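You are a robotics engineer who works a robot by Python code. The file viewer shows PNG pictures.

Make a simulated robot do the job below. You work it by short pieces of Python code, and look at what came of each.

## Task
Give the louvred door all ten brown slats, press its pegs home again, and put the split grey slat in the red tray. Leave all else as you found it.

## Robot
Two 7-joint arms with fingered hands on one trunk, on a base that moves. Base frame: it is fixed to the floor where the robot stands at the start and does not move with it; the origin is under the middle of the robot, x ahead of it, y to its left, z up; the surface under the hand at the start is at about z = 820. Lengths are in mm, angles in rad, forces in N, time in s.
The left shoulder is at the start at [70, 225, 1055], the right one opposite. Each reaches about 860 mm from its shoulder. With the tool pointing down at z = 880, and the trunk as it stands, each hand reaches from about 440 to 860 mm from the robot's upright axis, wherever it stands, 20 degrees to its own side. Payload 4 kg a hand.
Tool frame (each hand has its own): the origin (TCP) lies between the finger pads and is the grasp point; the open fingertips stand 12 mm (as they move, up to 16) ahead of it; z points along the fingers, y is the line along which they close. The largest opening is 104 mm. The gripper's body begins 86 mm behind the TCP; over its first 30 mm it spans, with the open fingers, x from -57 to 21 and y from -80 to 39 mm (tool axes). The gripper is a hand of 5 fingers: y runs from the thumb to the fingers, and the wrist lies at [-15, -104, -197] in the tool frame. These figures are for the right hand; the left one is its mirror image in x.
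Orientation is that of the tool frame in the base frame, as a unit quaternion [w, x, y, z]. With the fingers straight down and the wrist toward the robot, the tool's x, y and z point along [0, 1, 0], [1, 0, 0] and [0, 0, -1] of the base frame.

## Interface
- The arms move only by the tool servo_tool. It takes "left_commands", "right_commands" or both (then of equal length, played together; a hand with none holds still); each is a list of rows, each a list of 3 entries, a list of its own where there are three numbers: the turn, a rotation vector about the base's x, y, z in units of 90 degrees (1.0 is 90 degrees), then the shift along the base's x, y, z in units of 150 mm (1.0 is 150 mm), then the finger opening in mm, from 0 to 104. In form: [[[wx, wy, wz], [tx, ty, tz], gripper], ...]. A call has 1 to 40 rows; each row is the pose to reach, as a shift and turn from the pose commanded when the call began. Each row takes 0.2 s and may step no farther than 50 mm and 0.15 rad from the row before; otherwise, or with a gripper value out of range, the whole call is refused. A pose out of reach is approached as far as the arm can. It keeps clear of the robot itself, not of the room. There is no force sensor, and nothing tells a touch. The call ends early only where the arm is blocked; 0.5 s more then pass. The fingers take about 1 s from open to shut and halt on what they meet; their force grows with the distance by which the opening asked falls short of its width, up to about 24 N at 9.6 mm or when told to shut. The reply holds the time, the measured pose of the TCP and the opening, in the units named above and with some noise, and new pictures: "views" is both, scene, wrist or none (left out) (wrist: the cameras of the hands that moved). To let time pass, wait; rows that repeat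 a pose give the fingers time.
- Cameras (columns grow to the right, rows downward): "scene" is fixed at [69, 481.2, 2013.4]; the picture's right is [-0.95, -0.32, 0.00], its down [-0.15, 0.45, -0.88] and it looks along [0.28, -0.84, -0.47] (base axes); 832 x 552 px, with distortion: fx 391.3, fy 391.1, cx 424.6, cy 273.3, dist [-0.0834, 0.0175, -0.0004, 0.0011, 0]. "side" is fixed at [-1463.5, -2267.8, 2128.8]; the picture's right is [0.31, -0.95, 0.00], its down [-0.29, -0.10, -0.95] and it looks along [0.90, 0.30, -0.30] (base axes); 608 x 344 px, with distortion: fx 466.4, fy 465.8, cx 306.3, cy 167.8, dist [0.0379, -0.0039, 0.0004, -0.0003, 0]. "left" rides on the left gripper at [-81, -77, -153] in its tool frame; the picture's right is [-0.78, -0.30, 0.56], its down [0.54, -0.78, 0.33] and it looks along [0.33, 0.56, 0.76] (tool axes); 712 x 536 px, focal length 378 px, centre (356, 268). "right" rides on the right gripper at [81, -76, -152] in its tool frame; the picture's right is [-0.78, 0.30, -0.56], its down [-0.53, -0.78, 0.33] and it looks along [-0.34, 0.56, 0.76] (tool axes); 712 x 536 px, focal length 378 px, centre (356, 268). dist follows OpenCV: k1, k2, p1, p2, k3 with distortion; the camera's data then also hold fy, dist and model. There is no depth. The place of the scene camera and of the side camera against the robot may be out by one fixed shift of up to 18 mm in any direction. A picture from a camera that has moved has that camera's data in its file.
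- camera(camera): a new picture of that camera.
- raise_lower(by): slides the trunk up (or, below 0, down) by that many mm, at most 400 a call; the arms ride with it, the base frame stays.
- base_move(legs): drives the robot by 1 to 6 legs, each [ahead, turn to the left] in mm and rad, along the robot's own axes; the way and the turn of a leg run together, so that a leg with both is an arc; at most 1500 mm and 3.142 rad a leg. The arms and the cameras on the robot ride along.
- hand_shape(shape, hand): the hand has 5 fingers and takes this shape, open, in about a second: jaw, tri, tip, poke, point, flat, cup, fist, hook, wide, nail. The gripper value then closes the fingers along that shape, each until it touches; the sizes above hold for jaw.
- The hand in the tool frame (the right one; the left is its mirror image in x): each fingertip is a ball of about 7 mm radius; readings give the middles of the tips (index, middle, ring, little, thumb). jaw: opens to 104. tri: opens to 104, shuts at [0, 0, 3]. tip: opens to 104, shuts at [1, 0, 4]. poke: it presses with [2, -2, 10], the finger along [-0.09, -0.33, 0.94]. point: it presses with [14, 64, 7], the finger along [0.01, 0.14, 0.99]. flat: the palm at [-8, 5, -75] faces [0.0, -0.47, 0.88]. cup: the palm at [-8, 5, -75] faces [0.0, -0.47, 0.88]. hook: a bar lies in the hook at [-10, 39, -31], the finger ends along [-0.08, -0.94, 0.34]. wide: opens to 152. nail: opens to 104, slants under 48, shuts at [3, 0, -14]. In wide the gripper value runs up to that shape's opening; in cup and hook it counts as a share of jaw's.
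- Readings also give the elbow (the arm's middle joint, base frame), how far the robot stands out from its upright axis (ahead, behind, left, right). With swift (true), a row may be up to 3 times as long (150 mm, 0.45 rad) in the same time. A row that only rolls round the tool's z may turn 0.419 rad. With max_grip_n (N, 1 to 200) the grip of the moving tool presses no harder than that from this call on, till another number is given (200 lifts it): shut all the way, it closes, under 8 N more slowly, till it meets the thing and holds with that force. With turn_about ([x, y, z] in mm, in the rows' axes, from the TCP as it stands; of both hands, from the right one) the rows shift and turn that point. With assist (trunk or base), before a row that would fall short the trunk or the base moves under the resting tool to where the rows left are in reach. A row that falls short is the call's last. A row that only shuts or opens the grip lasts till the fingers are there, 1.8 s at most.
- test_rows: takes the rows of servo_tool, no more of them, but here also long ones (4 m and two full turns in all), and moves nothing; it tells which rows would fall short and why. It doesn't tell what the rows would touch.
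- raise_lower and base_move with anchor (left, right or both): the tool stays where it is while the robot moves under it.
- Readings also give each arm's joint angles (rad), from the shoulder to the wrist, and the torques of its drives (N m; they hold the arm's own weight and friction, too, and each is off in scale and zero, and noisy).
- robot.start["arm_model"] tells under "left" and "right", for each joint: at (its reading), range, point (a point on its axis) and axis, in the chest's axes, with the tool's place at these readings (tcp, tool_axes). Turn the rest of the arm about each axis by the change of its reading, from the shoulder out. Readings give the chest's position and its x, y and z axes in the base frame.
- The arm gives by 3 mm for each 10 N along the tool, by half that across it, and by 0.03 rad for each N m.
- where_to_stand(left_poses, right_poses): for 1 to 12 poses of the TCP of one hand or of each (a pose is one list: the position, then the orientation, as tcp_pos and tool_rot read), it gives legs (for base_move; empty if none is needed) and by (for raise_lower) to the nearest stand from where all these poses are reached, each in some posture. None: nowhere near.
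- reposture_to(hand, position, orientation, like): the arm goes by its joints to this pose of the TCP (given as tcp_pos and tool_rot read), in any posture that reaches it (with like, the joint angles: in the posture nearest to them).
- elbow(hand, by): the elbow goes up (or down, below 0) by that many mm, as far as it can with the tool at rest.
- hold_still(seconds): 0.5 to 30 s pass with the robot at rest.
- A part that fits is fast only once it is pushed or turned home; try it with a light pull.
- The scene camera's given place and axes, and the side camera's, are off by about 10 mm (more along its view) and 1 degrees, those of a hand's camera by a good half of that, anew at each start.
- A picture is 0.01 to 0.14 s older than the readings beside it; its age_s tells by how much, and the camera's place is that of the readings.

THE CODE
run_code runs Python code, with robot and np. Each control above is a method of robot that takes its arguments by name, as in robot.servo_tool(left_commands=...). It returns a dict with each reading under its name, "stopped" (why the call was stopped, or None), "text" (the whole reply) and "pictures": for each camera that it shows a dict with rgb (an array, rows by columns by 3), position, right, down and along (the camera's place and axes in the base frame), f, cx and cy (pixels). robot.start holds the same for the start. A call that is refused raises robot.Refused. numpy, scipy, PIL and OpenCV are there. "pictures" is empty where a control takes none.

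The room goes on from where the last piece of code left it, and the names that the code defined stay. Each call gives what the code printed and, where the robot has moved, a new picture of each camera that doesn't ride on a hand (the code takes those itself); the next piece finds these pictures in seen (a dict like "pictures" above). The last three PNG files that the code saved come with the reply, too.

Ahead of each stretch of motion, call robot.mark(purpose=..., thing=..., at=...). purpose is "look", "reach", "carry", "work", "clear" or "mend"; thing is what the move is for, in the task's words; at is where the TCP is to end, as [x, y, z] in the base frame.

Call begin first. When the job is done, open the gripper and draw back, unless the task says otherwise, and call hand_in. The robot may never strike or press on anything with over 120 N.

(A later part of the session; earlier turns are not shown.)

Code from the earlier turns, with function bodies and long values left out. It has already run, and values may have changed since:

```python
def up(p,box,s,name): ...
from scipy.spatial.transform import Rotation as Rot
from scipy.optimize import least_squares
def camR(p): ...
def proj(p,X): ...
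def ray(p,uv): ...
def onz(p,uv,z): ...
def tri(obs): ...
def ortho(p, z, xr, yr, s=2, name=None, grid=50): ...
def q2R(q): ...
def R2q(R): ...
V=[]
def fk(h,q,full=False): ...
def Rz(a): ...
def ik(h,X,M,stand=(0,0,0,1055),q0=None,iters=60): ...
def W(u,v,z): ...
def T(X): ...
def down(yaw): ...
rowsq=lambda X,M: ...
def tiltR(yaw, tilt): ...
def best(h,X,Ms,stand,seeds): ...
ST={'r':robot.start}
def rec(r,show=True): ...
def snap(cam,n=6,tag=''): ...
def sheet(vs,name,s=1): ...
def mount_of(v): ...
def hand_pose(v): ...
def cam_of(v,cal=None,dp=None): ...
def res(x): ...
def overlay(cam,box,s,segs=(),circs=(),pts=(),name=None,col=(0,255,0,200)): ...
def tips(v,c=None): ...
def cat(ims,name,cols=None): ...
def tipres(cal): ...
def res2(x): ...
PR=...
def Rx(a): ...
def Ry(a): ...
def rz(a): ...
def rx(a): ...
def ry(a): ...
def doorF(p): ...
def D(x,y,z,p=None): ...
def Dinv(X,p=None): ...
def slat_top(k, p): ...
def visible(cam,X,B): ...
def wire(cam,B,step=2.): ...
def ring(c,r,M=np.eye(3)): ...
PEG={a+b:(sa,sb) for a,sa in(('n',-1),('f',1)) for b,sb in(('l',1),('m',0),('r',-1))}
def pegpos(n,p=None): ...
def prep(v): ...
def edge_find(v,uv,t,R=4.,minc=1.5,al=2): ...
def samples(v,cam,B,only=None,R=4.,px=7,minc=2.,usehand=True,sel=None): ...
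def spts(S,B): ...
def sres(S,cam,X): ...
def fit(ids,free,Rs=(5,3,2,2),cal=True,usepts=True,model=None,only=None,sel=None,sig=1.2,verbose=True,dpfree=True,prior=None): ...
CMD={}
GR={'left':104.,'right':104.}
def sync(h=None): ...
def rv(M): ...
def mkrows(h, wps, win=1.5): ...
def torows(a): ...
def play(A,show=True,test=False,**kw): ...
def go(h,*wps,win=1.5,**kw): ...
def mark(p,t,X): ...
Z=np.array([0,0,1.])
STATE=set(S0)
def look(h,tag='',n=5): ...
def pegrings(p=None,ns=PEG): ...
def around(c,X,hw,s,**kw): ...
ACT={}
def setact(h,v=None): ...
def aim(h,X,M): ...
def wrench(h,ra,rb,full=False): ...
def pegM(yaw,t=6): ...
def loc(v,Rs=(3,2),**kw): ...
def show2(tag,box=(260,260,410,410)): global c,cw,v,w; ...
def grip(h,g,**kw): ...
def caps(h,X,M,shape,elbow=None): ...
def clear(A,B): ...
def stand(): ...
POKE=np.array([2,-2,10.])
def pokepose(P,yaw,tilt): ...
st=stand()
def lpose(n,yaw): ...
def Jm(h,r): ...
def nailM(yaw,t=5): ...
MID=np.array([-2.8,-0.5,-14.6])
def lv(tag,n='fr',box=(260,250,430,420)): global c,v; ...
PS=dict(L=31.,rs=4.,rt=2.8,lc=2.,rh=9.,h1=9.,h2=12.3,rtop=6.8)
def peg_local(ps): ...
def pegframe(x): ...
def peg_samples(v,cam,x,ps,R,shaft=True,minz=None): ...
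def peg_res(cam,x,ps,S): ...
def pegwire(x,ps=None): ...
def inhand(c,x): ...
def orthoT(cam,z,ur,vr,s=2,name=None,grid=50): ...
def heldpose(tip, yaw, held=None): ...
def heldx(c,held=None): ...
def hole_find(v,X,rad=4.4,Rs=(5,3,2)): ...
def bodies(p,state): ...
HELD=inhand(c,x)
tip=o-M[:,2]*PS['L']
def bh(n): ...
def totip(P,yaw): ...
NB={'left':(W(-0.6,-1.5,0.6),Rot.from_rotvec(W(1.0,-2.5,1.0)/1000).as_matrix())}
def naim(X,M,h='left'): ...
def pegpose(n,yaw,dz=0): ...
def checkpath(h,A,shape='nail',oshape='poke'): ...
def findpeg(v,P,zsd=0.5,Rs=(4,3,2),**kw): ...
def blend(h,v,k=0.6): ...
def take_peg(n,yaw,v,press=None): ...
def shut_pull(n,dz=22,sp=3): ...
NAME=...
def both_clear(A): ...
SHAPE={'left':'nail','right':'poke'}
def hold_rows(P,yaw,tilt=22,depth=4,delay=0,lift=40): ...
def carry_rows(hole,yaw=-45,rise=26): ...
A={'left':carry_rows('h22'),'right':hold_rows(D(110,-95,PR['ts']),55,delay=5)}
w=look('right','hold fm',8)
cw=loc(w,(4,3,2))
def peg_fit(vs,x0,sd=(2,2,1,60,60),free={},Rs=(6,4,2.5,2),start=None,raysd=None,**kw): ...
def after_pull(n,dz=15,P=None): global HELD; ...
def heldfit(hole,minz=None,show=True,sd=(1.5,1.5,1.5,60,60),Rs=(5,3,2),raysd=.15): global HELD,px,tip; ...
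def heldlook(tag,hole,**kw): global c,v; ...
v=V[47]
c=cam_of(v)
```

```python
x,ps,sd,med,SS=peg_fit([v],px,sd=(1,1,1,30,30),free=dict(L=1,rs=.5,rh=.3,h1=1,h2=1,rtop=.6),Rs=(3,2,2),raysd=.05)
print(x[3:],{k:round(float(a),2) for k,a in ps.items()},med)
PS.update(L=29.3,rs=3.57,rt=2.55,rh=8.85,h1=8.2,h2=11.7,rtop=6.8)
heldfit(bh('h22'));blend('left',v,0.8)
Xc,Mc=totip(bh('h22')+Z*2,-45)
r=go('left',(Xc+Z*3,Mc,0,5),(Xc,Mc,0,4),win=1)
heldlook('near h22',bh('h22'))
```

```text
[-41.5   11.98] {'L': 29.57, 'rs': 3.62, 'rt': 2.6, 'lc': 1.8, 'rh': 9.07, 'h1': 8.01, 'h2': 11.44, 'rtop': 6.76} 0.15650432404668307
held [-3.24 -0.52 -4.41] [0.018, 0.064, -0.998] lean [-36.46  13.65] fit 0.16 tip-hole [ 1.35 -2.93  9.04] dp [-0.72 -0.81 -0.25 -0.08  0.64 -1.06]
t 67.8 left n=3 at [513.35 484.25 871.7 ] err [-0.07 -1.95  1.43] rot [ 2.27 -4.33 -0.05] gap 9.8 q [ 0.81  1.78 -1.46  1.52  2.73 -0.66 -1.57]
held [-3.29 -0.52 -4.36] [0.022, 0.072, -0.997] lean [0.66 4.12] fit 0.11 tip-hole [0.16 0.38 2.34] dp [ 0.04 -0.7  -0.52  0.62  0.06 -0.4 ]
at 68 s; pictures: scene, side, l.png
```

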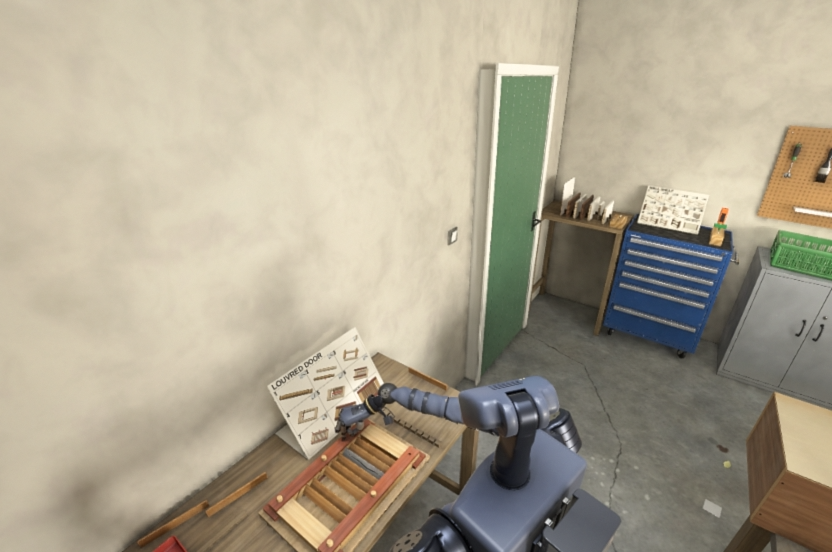

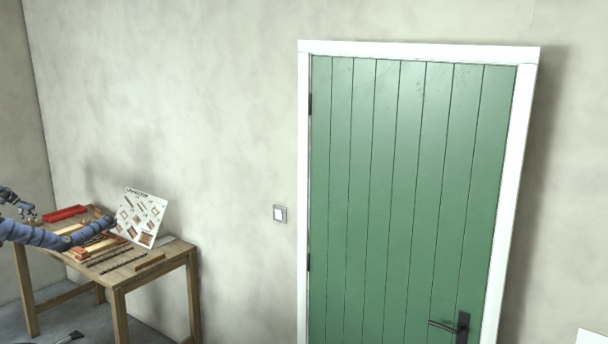

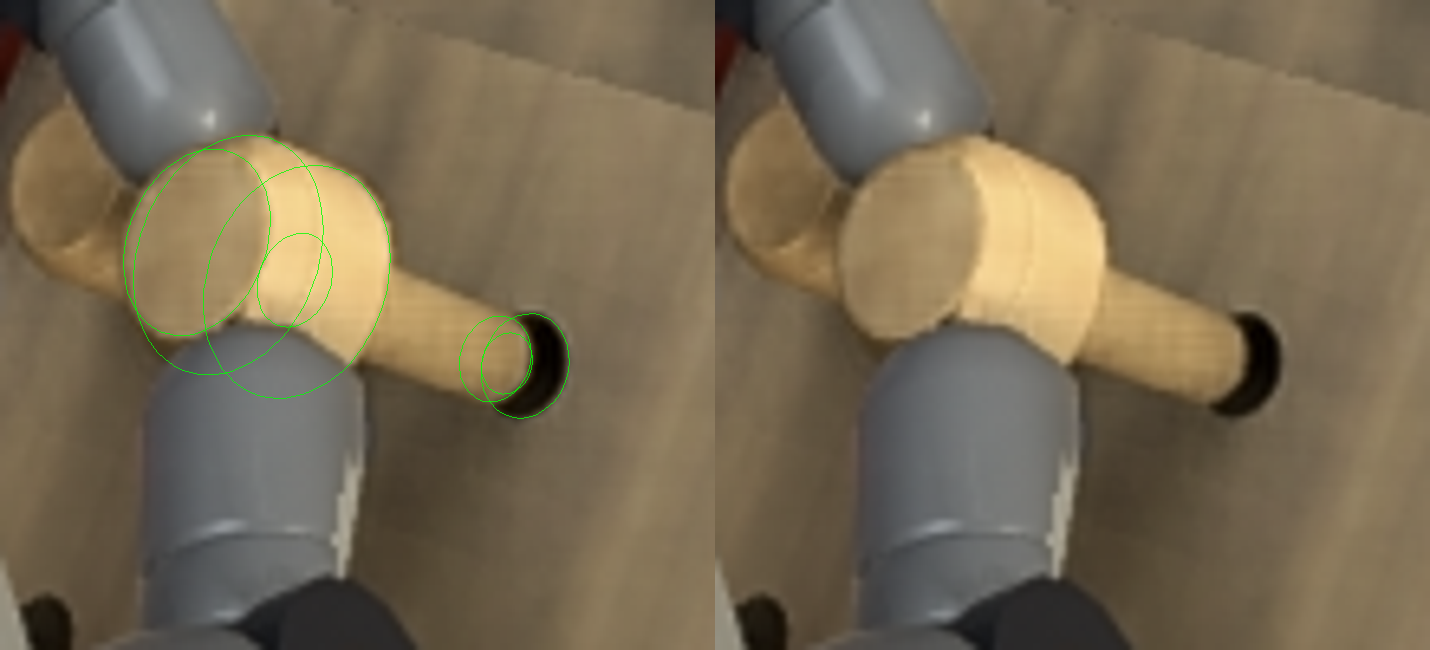

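```python
PS.update(L=29.6,rs=3.62,rt=2.6,rh=8.98,h1=8.1,h2=11.6,rtop=6.8)
def insert_block(hole,depth=16):
    X2,M2=totip(bh(hole)-Z*depth,-45);X1,_=totip(bh(hole)+Z*1.0,-45)
    r=go('left',(X1,M2,0,2),(X2,M2,0,7),win=1)
    e=np.array(r['left_tcp_pos'])-CMD['left'][0]-ACT['left'][0]
    heldlook('in '+hole,bh(hole),minz=PR['bz']+1,Rs=(3,2))
    return (tip-bh(hole))[2]<-depth+3.5 and e[2]<3.5
def to_next(prev,n,yaw,right=None):
    mark('clear',NAME[prev],CMD['left'][0]+Z*30);r=grip('left',27,show=False)
    X,M=naim(*pegpose(n,yaw));mark('reach',NAME[n],X);X0=CMD['left'][0];d=X-X0;d[2]=0;d/=np.linalg.norm(d)
    A={'left':mkrows('left',[(X0+Z*34,None,27,20),(np.r_[(X0+d*60)[:2],912],None,27),(np.r_[(X-d*45)[:2],905],M,25),(X+Z*22,None,25,18)])}
    if right is not None: A['right']=right
    print('clear',both_clear(A));r=play(A);lv('over '+n,n,(280,260,450,430))
ok=insert_block('h22');print(ok)
if ok: to_next('nr','fm',-50)
```

```text
t 69.5 left n=4 at [513.39 484.47 852.6 ] err [ 0.22 -1.34  0.36] rot [ 0.97 -2.89  3.43] gap 9.8 q [ 0.82  1.76 -1.51  1.5   2.77 -0.64 -1.63]
held [-3.08 -0.41 -4.58] [0.005, 0.066, -0.998] lean [  1.82 -15.23] fit 0.19 tip-hole [  0.06   0.2  -15.52] dp [-1.42 -0.92  0.37 -0.23  0.29 -0.96]
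True
clear 41.8
t 74.9 left n=17 at [698.45   1.26 884.8 ] err [-2.43 -1.9   1.85] rot [-3.62 -3.44  0.56] gap 25.6 q [ 0.99  0.64 -1.06  1.41  1.11 -0.89 -0.01]

51 left over fm (1139, 0.35) [ 0.52 -0.7  -1.19 -1.   -0.61 -2.32]
[699.34   1.08 883.68] peg in tool [-1.66 -3.14 16.72] tips over peg base [array([ 13.17, -15.87,  33.13]), array([-12.88,  15.26,  30.03])]
at 75 s; pictures: scene, side, l.png
```

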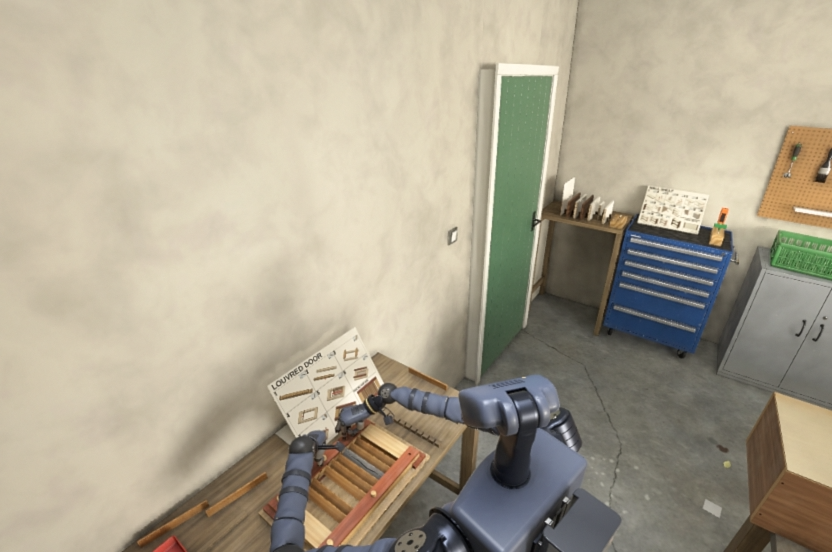

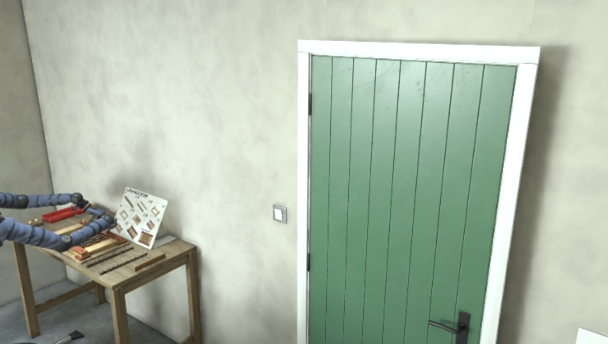

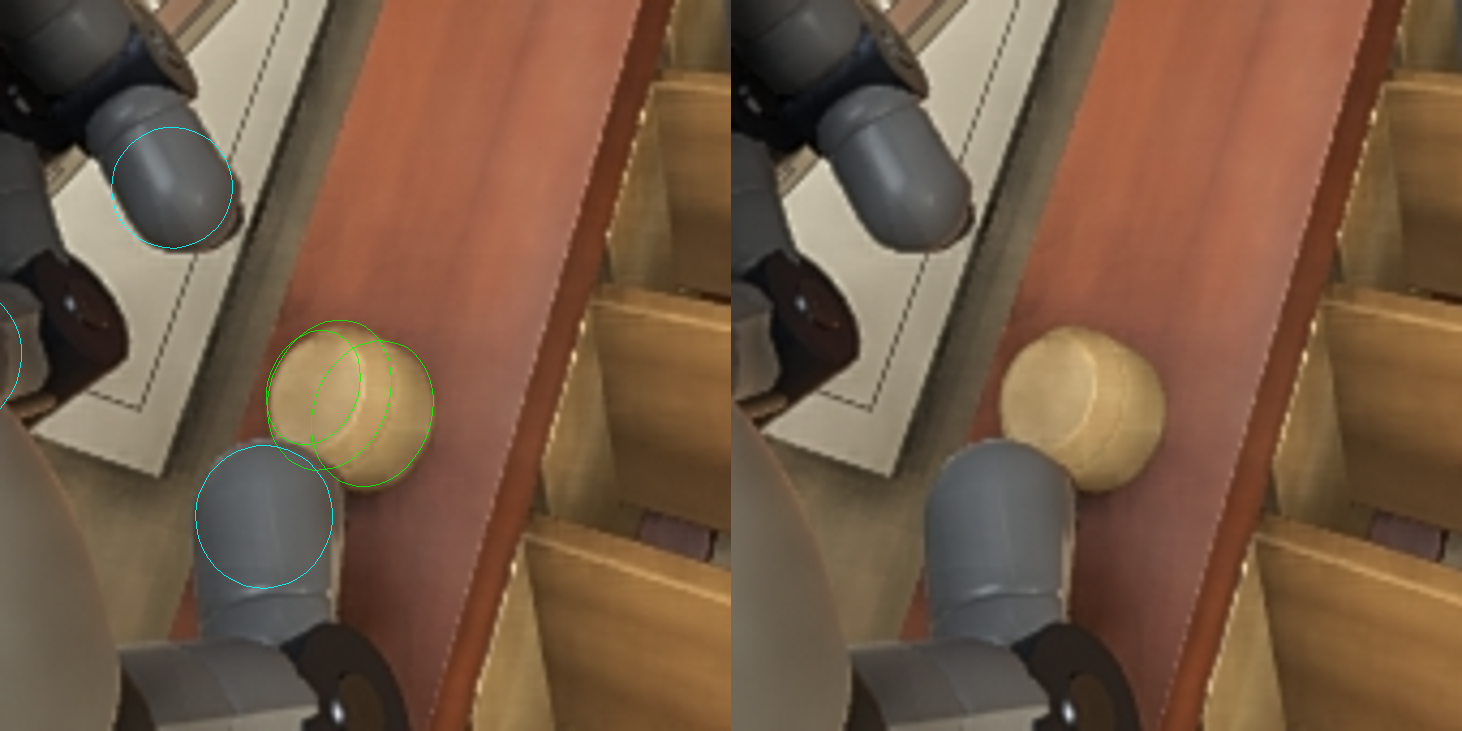

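```python
def take_pull(n,yaw,press=7):
    global PEGX
    x=findpeg(v,pegpos(n)+Z*0.7,shaft=False);blend('left',v);PEGX=x[:3]
    M=nailM(yaw);Xc,Mc=aim('left',np.r_[x[:2],pegpos(n)[2]+9.3]-M@MID,M)
    A={'left':mkrows('left',[(Xc+Z*4,Mc,24,10),(Xc-Z*6,None,24,5)],1),'right':mkrows('right',[(CMD['right'][0]-Z*press,None,None,3)],1)}
    r=play(A);lv('down '+n,n);x=findpeg(v,PEGX,shaft=False);PEGX=x[:3];e=c['M'].T@(x[:3]+Z*8.6-c['X'])-MID;print('head off the pinch',e)
    if abs(e[0])>1.8 or abs(e[1])>2.5 or e[2]>1.8: print('not centred');return False
    shut_pull(n);x=after_pull(n,P=PEGX);return x[2]-pegpos(n)[2]>10
ok=take_pull('fm',-50);print(ok)
```

```text
peg at [-0.11  0.55  0.07] lean [-1.32 -9.4 ] fit 0.20
t 76.4 left n=5 at [699.01   2.17 861.5 ] err [-2.31 -1.88  6.62] rot [ 2.29 -3.03  0.  ] gap 26.3 q [ 0.96  0.62 -1.07  1.37  1.1  -0.85 -0.04]
t 76.4 right n=5 at [694.62 -96.01 874.5 ] err [-2.03  0.47  8.72] rot [11.54 -9.39  3.78] gap 0.0 q [ 0.96  0.14 -0.86  0.9   1.54 -0.83 -0.98]

52 left down fm (1150, 0.39) [-0.29 -0.51 -0.3  -2.23 -0.74 -2.61]
[698.73   2.43 860.53] peg in tool [-2.09  0.37 -6.22] tips over peg base [array([ 12.5 , -14.64,   9.88]), array([-13.8 ,  16.71,   7.23])]
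peg at [-0.07  0.04  0.13] lean [-1.24 -2.27] fit 0.22
head off the pinch [ 0.97  1.12 -1.14]
t 79.7 left n=10 at [700.9    5.57 878.7 ] err [-0.42  1.52  1.82] rot [-0.42 -2.23 -0.1 ] gap 7.5 q [ 0.98  0.63 -1.06  1.4   1.1  -0.89 -0.02]
[[-2.7, 11.9, -11.9], [7.5, -2.2, -59.5], [25.1, -4.0, -65.7], [37.1, -6.1, -71.0], [-3.2, -14.6, -14.6]] [17.82, 4.8, 9.34, 5.06, 0.07, 1.0, 0.06]

53 left pull fm (1034, 0.54) [-0.44 -0.66 -1.44 -0.41 -0.28 -2.38]
[701.08   3.53 877.18] peg in tool [-4.62 -1.73 10.32] tips over peg base [array([ 9.02, -7.66, 23.3 ]), array([-8.58, 12.33, 23.73])]
risen [-0.23  1.11  8.86] [-6.23 10.18] fit 0.25 (array([-4.08, -1.97,  1.41]), array([ 0.01,  0.08, -1.  ]))
False
at 80 s; pictures: scene, side, l.png
```

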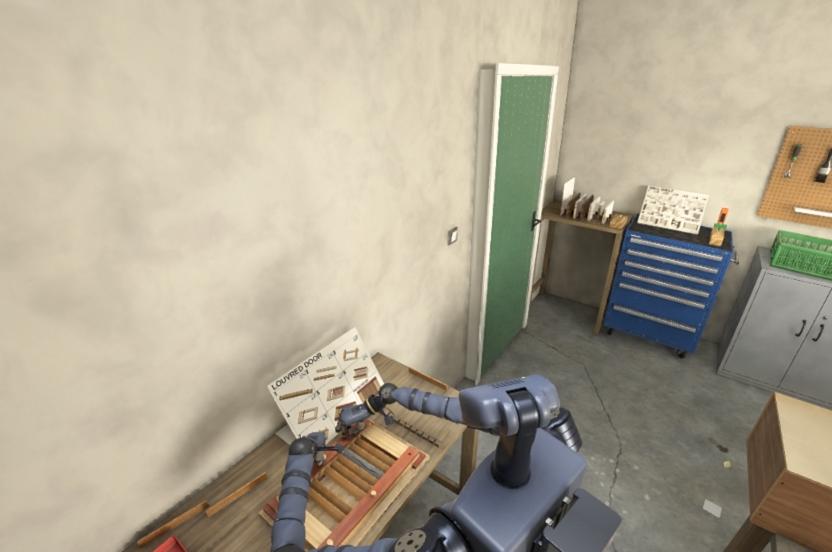

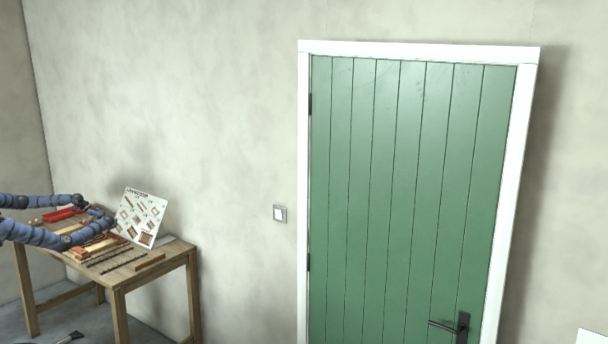

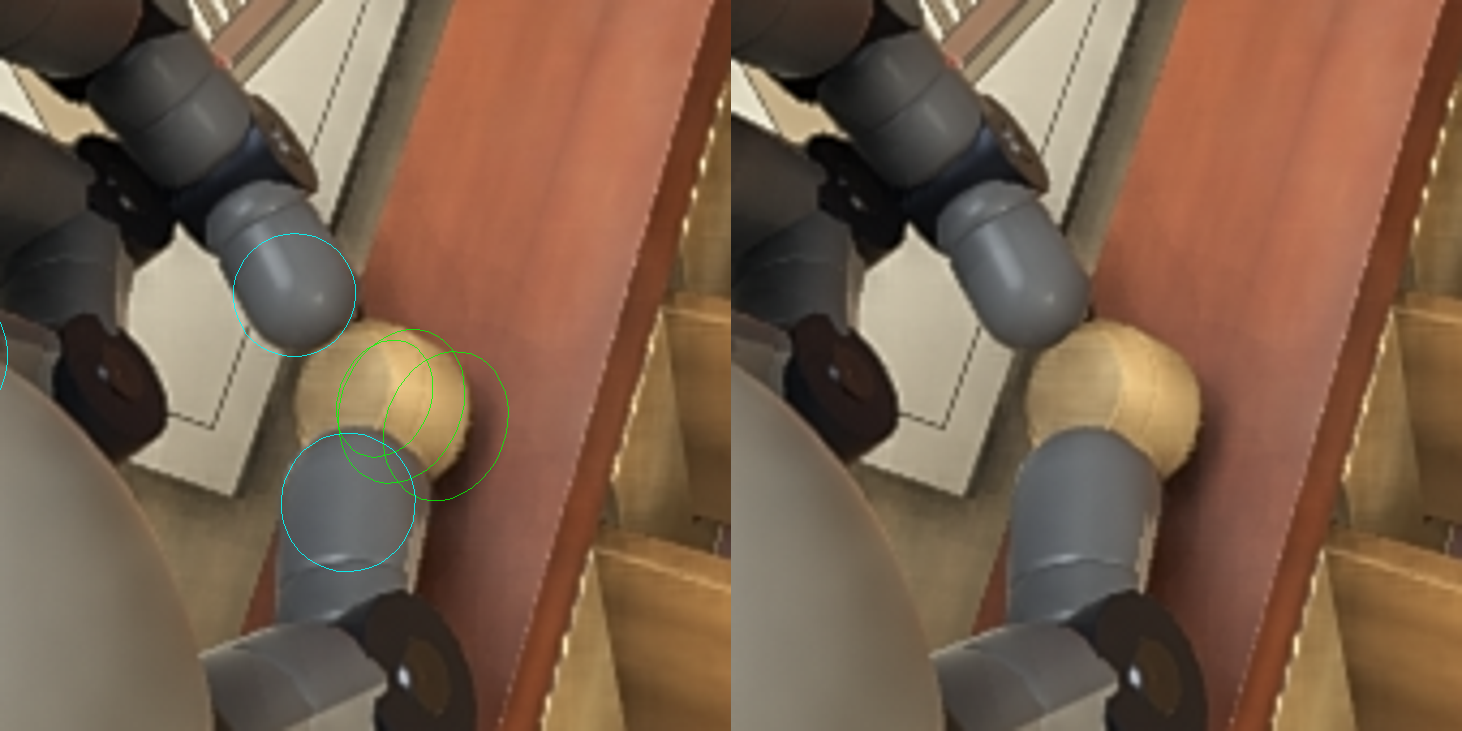

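```python
def regrip(n,yaw):
    global PEGX
    mark('mend',NAME[n],CMD['left'][0]-Z*16)
    x=np.r_[c['X']+c['M']@HELD[0]];blend('left',v,0.7)
    M=nailM(yaw);Xc,Mc=aim('left',np.r_[x[:2],pegpos(n)[2]+9.3]-M@MID,M)
    A=mkrows('left',[(CMD['left'][0]-Z*max(0,x[2]-pegpos(n)[2]-4),None,0,5)],0.5);A=np.vstack([A,np.r_[A[-1,:6],24]]);play({'left':A},show=False)
    go('left',(Xc-Z*1,Mc,24,6),win=1);lv('down '+n,n)
    x=findpeg(v,np.r_[x[:2],pegpos(n)[2]+3],zsd=1.5,shaft=False);PEGX=x[:3];e=c['M'].T@(x[:3]+Z*6-c['X'])-MID;print('head off the pinch',e)
    if abs(e[0])>2 or abs(e[1])>2.5: print('not centred');return False
    shut_pull(n,14,5);x=after_pull(n,P=PEGX);return x[2]-pegpos(n)[2]>10
ok=regrip('fm',-50);print(ok)
```

```text
t 83.3 left n=3 at [700.22   3.69 862.9 ] err [-0.18  0.1   2.74] rot [ 1.15 -1.3  -3.42] gap 24.4 q [ 0.96  0.62 -1.06  1.37  1.1  -0.86 -0.04]

54 left down fm (1145, 0.39) [-0.67 -0.66 -0.76 -1.56 -0.67 -1.99]
[700.02   2.55 861.59] peg in tool [-3.18 -0.46 -5.23] tips over peg base [array([ 13.86, -13.78,   9.9 ]), array([-11.99,  16.45,   9.04])]
peg at [ 0.68 -0.78 -1.14] lean [ 1.3  -4.79] fit 0.34
head off the pinch [0.19 0.76 1.54]
t 86.1 left n=5 at [701.2    2.52 874.  ] err [ 0.8  -1.06 -0.16] rot [ 1.22 -5.61  0.65] gap 4.0 q [ 0.97  0.62 -1.05  1.39  1.09 -0.88 -0.02]
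[[-4.2, 6.8, -14.6], [8.0, -1.5, -58.8], [25.3, -4.1, -66.2], [37.3, -5.8, -70.4], [-3.4, -10.0, -15.3]] [13.23, 3.01, 6.17, 2.13, -0.23, 0.49, -0.05]

55 left pull fm (1145, 0.45) [-1.44  0.04 -0.29 -1.56 -0.3  -3.43]
[699.73   1.87 873.22] peg in tool [-2.53 -1.82  6.32] tips over peg base [array([ 3.03, -6.23, 21.61]), array([-7.22,  7.1 , 20.8 ])]
risen [ 0.52  1.34 12.77] [-6.72  1.03] fit 0.55 (array([-1.24, -1.37, -6.45]), array([ 0.01,  0.08, -1.  ]))
True
at 86 s; pictures: scene, side, l.png
```

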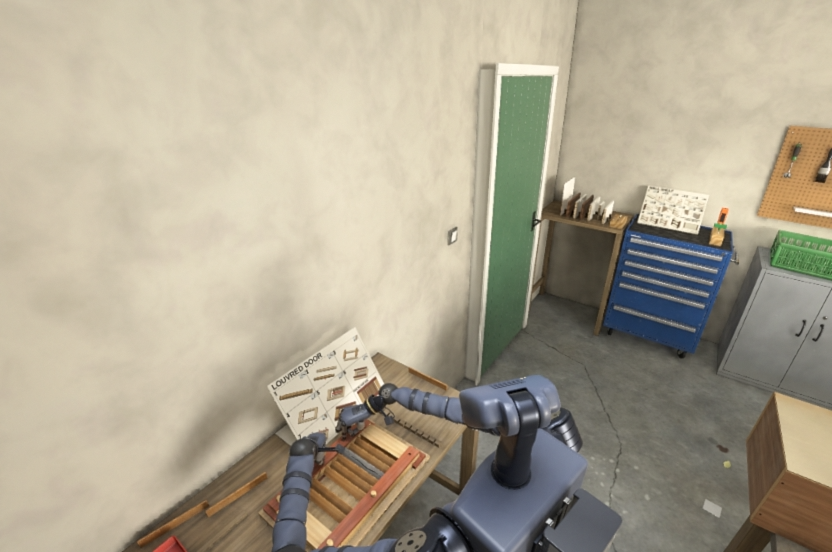

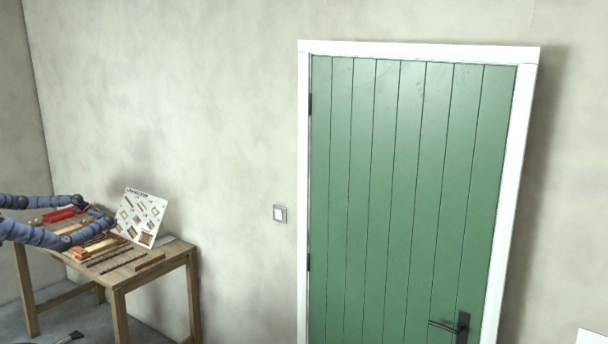

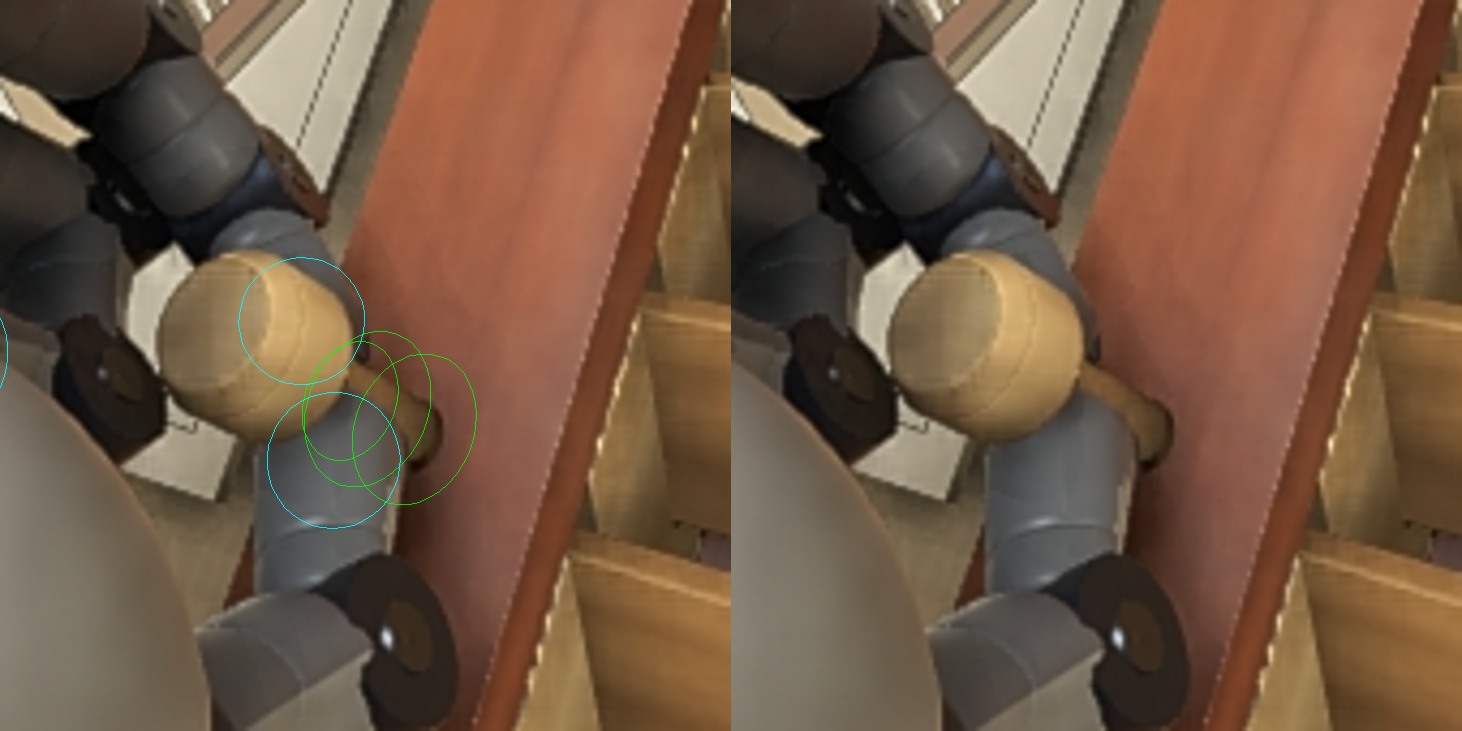

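```python
x=after_pull('fm',25,P=PEGX)
cat([overlay(c,(290,295,380,375),8,pegwire(x)),overlay(c,(290,295,380,375),8)],'l.png')
w=look('right','fm held',12);cw=loc(w,(4,3,2));cat([around(cw,x[:3]-Z*5,50,7,segs=pegwire(x)),around(cw,x[:3]-Z*5,50,7)],'r.png')
```

```text
risen [-0.5  -1.   27.01] [ 15.15 -72.12] fit 0.43 (array([ -3.49,   1.05, -20.54]), array([-0.07,  0.08, -0.99]))

56 right fm held (1613, 0.26) [-1.11  0.31 -0.11 -0.37  2.56 -2.04]
at 86 s; pictures: l.png, r.png
```

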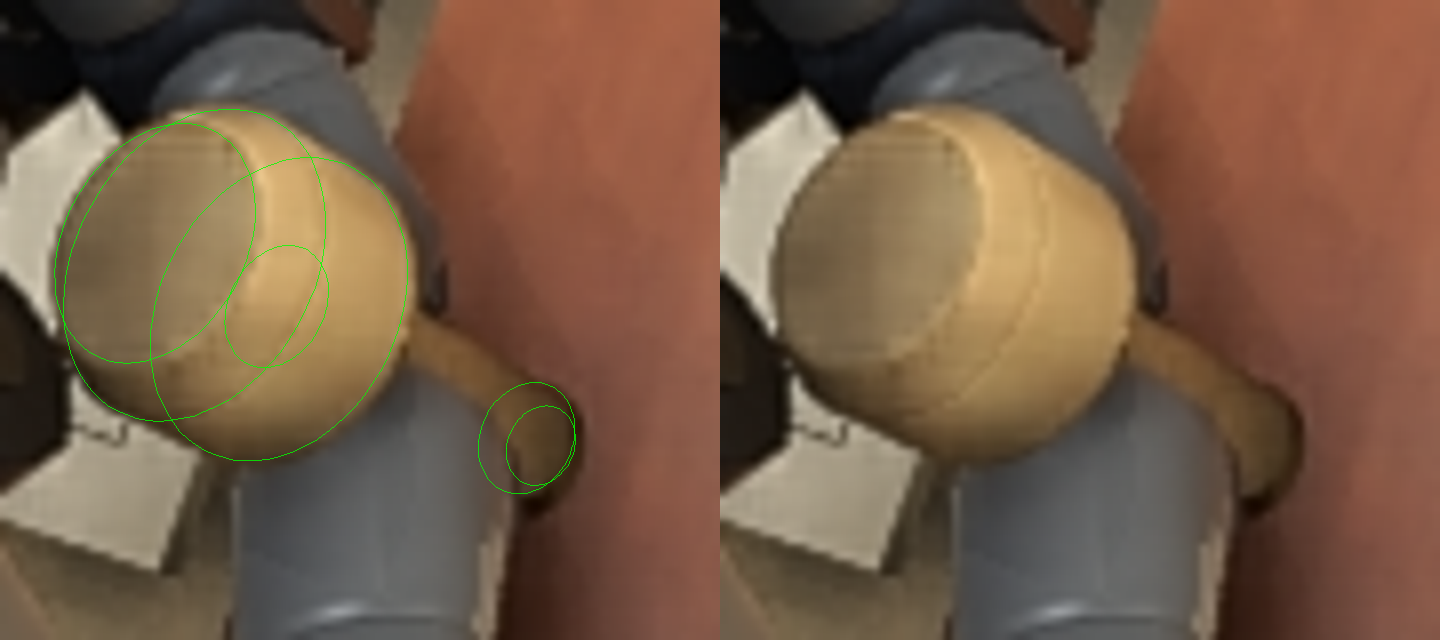

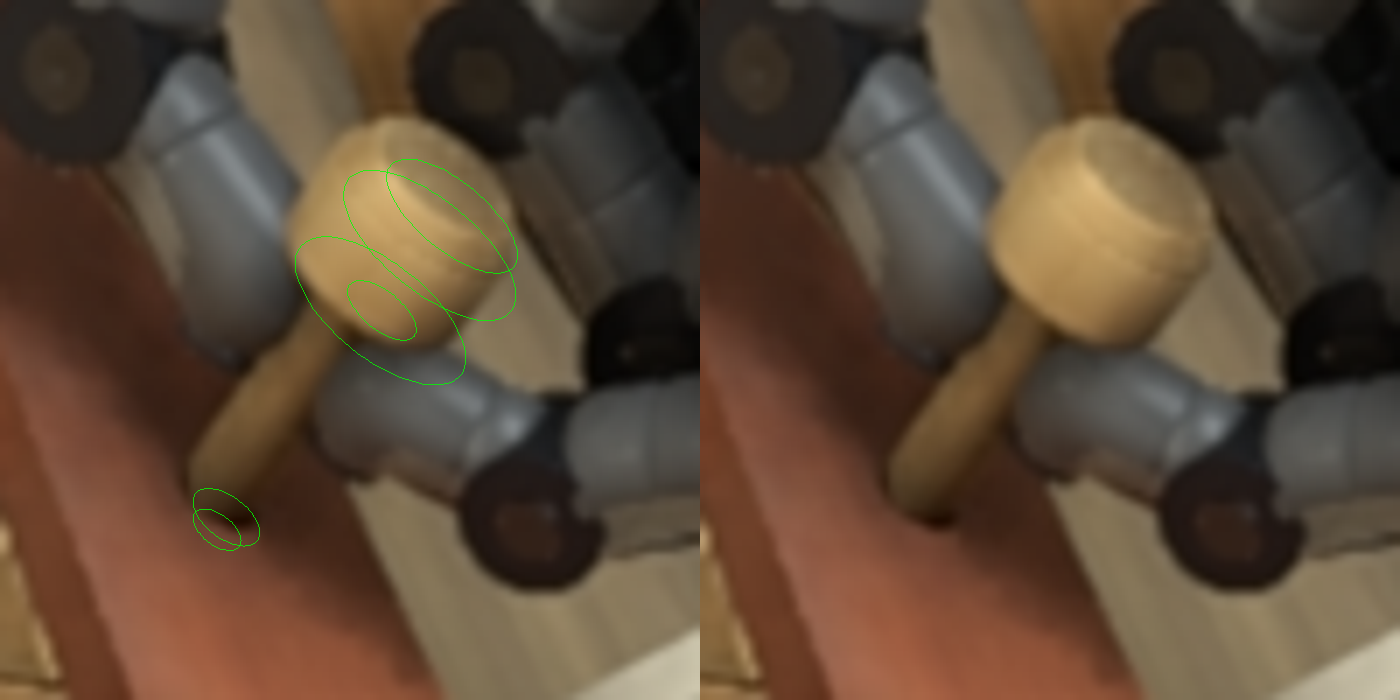

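```python
PR_start=dict(PR)
Xp=fit([44,46,47,48,49,51,52,54,56],dict(cu=2,cv=2,dth=8,nsu=1,nsv=1,nsa=4,fsu=1,fsv=1,fsa=4),Rs=(4,3,2,2),cal=False,usepts=False)
v=V[55];c=loc(v);w=V[56];cw=cam_of(w)
x,ps,sdv,med,SS=peg_fit([v,w],np.r_[x[:3]+Z*2,x[3:]],sd=(3,3,3,100,100),Rs=(7,5,3,2),minz=pegpos('fm')[2]+2);HELD=inhand(c,x);print(Dinv(x[:3])-Dinv(pegpos('fm')),x[3:],med,HELD)
cat([overlay(c,(290,295,380,375),8,pegwire(x)),around(cw,x[:3]-Z*5,45,7,segs=pegwire(x))],'l.png')
overlay(cw,(0,0,712,536),2,wire(cw,bodies(PR,STATE)),name='r.png')
```

```text
cu 586.99(0.18), cv 2.19(0.13), dth 0.18(0.48), nsu 0.39(0.45), nsv -0.23(0.32), nsa -2.07(2.99), fsu -0.01(0.08), fsv -0.33(0.42), fsa -8.26(0.53)
44 left over nr (194, 0.23) [ 0.57 -1.05  0.21 -0.16  0.04  0.45]
46 left pull nr (186, 0.24) [ 0.67 -0.57  0.57 -0.29 -0.11 -0.75]
47 left over h22 (422, 0.17) [-0.7  -0.8  -0.3   0.04  0.76 -0.72]
48 right hold fm (1635, 0.19) [-0.03  0.5  -0.06 -1.42  0.68  0.41]
49 left near h22 (391, 0.15) [ 0.06 -0.69 -0.54  0.77  0.2  -0.16]
51 left over fm (1080, 0.22) [ 0.6  -0.25 -0.95  0.92 -0.85 -0.82]
52 left down fm (1094, 0.23) [-0.23  0.03 -0.02  0.26 -0.68 -0.8 ]
54 left down fm (1091, 0.26) [-0.62 -0.2  -0.48  1.17 -0.8  -0.34]
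56 right fm held (1569, 0.22) [-0.86  0.82 -0.04 -0.36  0.18 -0.11]

55 left pull fm (1094, 0.23) [-1.45  0.58 -0.02  0.51 -0.34 -1.57]
[-3.91 -1.12 30.31] [ 11.72 -85.  ] 0.2136410412843018 (array([ -5.55,  -0.94, -23.76]), array([-0.08,  0.07, -0.99]))
at 86 s; pictures: l.png, r.png
```

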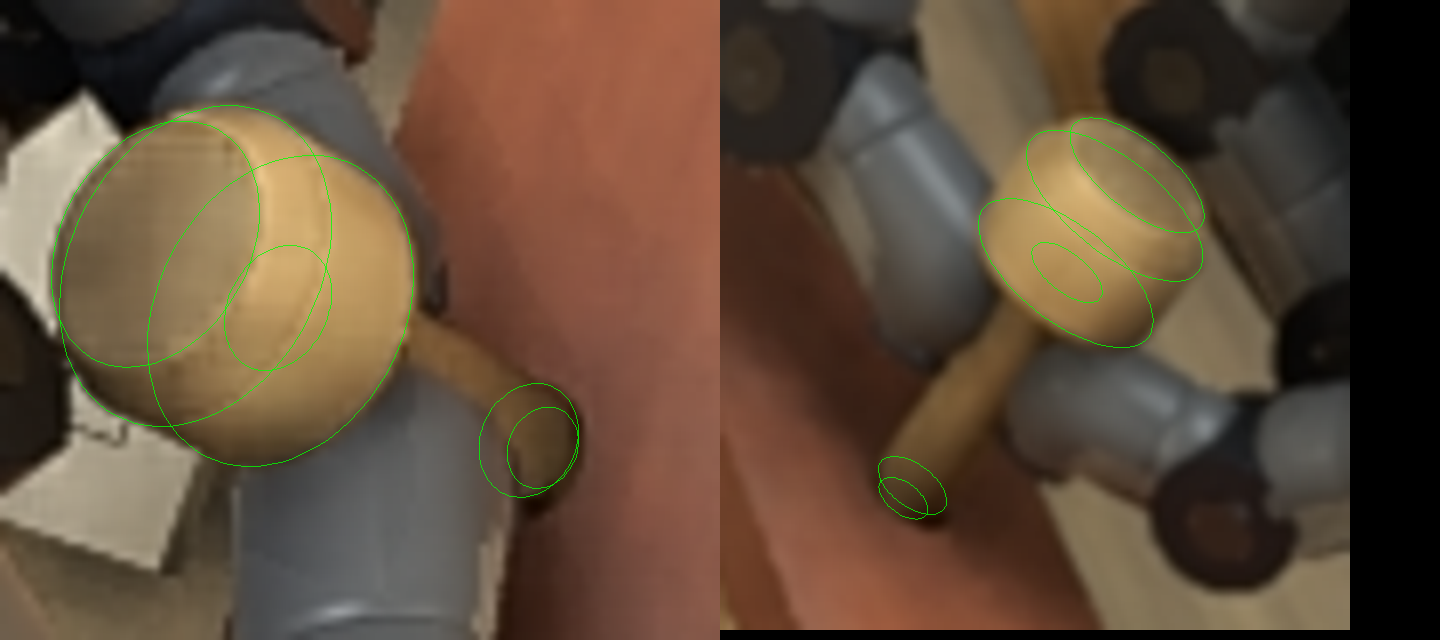

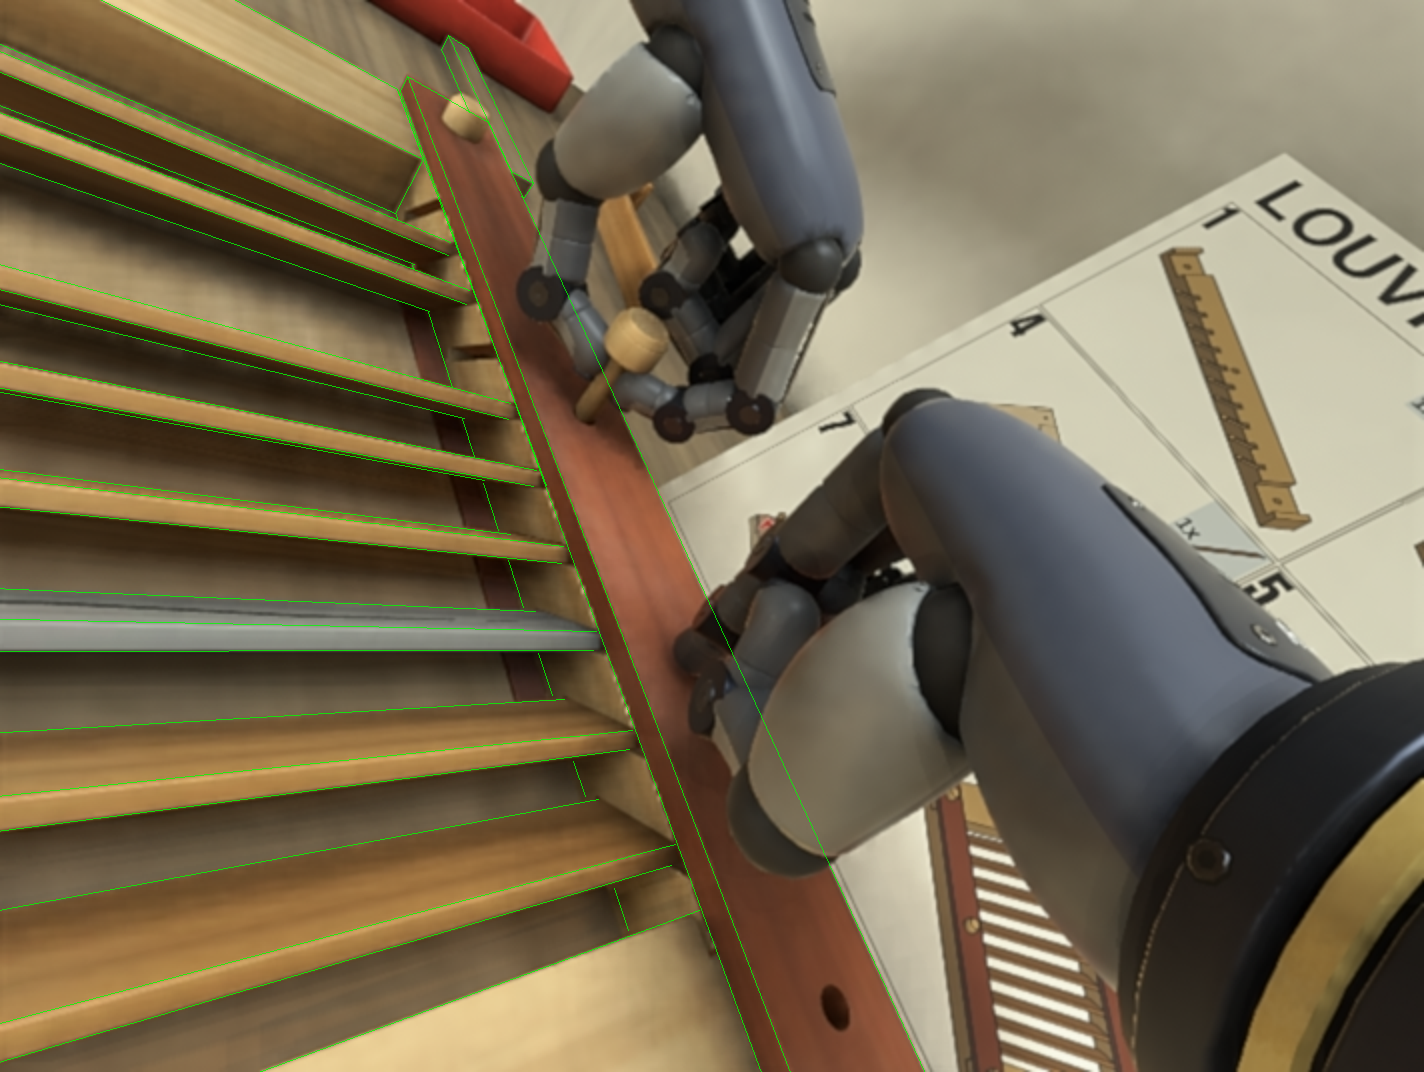

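```python
def pegpos(n,p=None):
    p=p or PR;o,R=doorF(p);s=n[0]
    return o+R@(np.array([PEG[n][0]*p['pu']+p[s+'su'],p[s+'sv'],p['ts']])+rz(p[s+'sa']/1000)@np.array([0,PEG[n][1]*p['pv'],0]))
mark('carry',NAME['fm'],heldpose(bh('h32')-Z*8,-45)[0])
A={'left':carry_rows('h32',rise=16),'right':hold_rows(D(110,75,PR['ts']),50,delay=5,lift=45)}
print(both_clear(A));r=play(A,test=True)
if 'every row' in r['text']:
    r=play(A)
    heldlook('over h32',bh('h32'),Rs=(7,5,3,2))
    w=look('right','hold fl',8);cw=loc(w,(4,3,2));print(Dinv(cw['X']+cw['M']@POKE));sheet([v,w],'r.png')
```

```text
42.0
21 rows: every row is in reach
left fingertips at the last pose, as now bent (base frame): [[595.0, 317.0, 872.0], [604.0, 335.0, 916.0], [618.0, 345.0, 921.0], [628.0, 353.0, 925.0], [588.0, 333.0, 873.0]]
right fingertips at the last pose, as now bent (base frame): [[691.0, -129.0, 870.0], [676.0, -152.0, 915.0], [679.0, -169.0, 922.0], [682.0, -181.0, 927.0], [670.0, -138.0, 910.0]]
t 91.4 left n=21 at [472.61 481.73 857.7 ] err [-2.47 -2.83  0.47] rot [ 3.31 -5.19 -4.41] gap 1.8 q [ 0.98  1.81 -1.68  1.52  2.75 -0.74 -1.59]
t 91.4 right n=21 at [700.42  74.85 877.3 ] err [3.12 0.38 4.52] rot [ 1.93 -2.84  2.63] gap 0.0 q [ 1.14 -0.12 -1.39  0.79  1.51 -0.44 -0.48]
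held [ -5.76  -1.33 -23.3 ] [-0.103, 0.056, -0.993] lean [  4.12 -27.13] fit 0.19 tip-hole [-0.58 -1.01  8.74] dp [ 0.71 -0.28 -0.09  1.17  0.61 -0.23]

58 right hold fl (971, 0.2) [-1.5   0.86 -0.31 -0.03  0.59 -1.1 ]
[110.22  75.28   7.14]
at 91 s; pictures: scene, side, l.png, r.png
```

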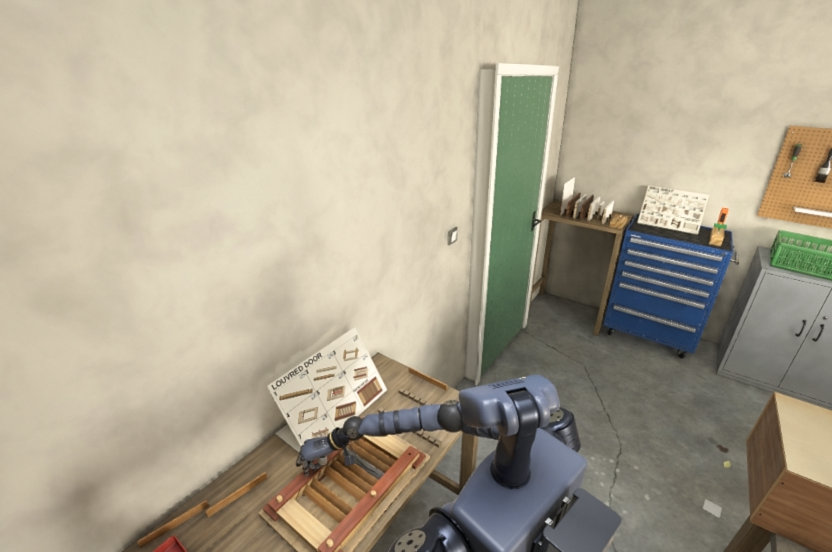

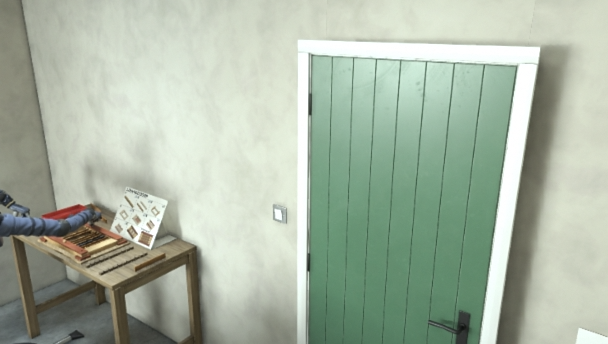

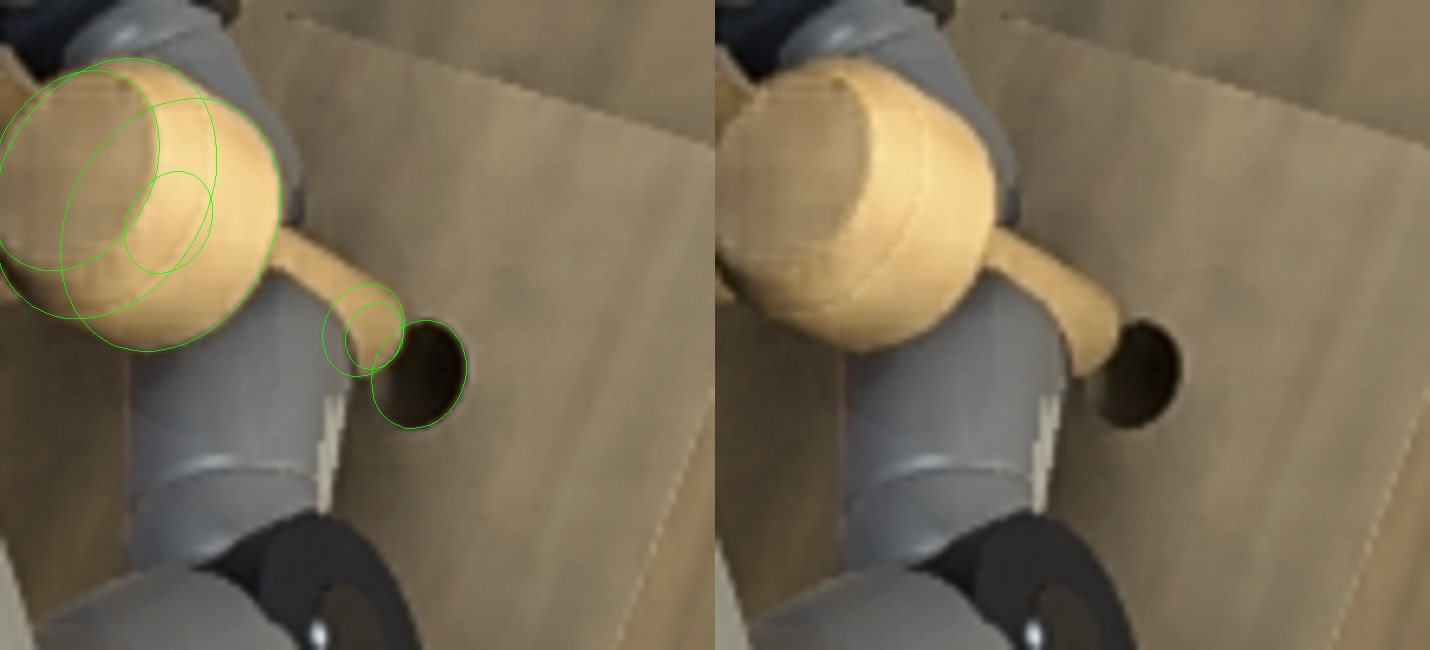

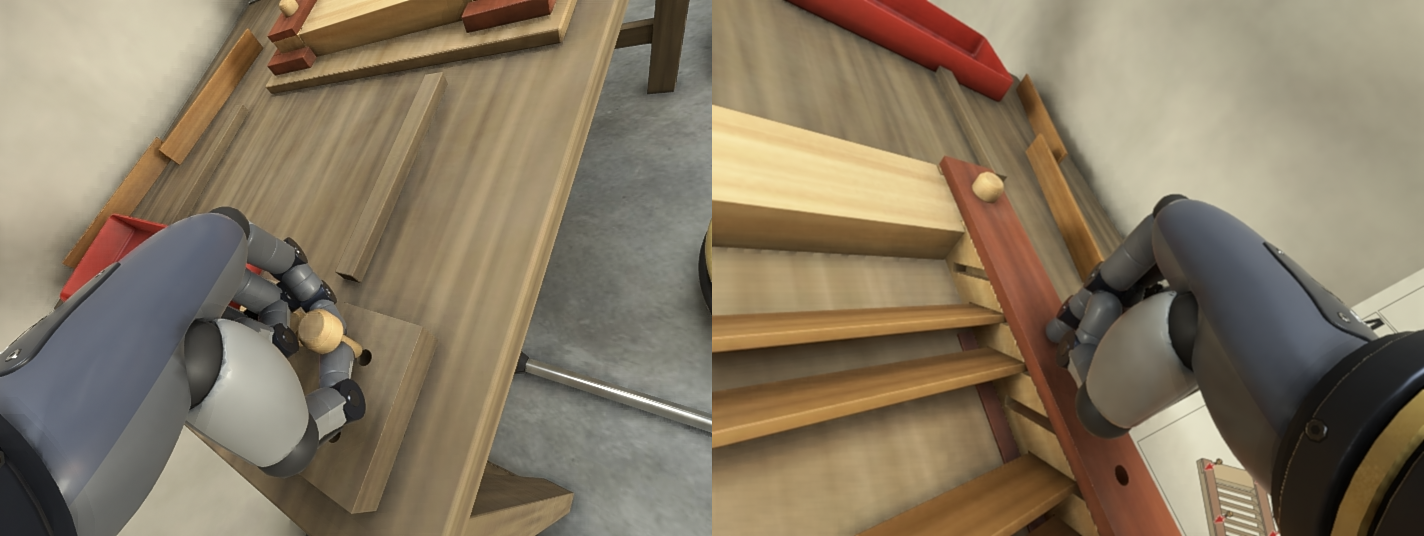

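```python
c55=cam_of(V[55]);c56=cam_of(V[56])
for n,a,b in(('mid DIP',(286,336.5),(331,147.5)),('mid PIP',(288,295),(355,186)),('idx DIP',(260+298/4.3,250+170/4.3),(337.5,213)),('thumb IP',(260+408/4.3,250+633/4.3),(269,147))):
    X,e=tri([(c55,a),(c56,b)]);print(n,c55['M'].T@(X-c55['X']),e)
v0=V[49];x,ps,sdv,med,SS=peg_fit([v0],np.r_[bh('h12')+Z*10,0,0],sd=(.7,.7,5,30,30),Rs=(6,4,2),shaft=False);print('peg in block',T(x[:3]-bh('h12')),x[3:],med)
cc=cam_of(v0);cat([overlay(cc,(280,290,380,380),7,pegwire(x)),overlay(cc,(280,290,380,380),7)],'l.png')
for uv in((528,365),(712,425)): print('handle on floor',T(onz(c,uv,12)))
X,M=heldpose(bh('h32')-Z*8,-45);print(T(X),'h22 head top in tool',M.T@(bh('h22')+Z*(x[2]-PR['bz']+11.6)-X))
```

```text
mid DIP [  1.2   -3.11 -42.29] [array([0.2, 0.1]), array([ 0.1, -0. ])]
mid PIP [  2.58  22.28 -32.22] [array([0.3, 0.2]), array([ 0.3, -0.1])]
idx DIP [ -9.83  23.98 -15.44] [array([-0.5, -0.3]), array([-0.5,  0.1])]
thumb IP [ -9.87 -32.44 -21.95] [array([0.5, 0.3]), array([ 0.4, -0. ])]
peg in block [ 0.22 -0.69  7.92] [-3.97  7.32] 0.20436545036880543
handle on floor [564.44 313.04  12.  ]
handle on floor [231.88 318.28  12.  ]
[474.36 482.74 841.19] h22 head top in tool [ 22.47  27.08 -22.53]
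at 91 s; pictures: l.png
```

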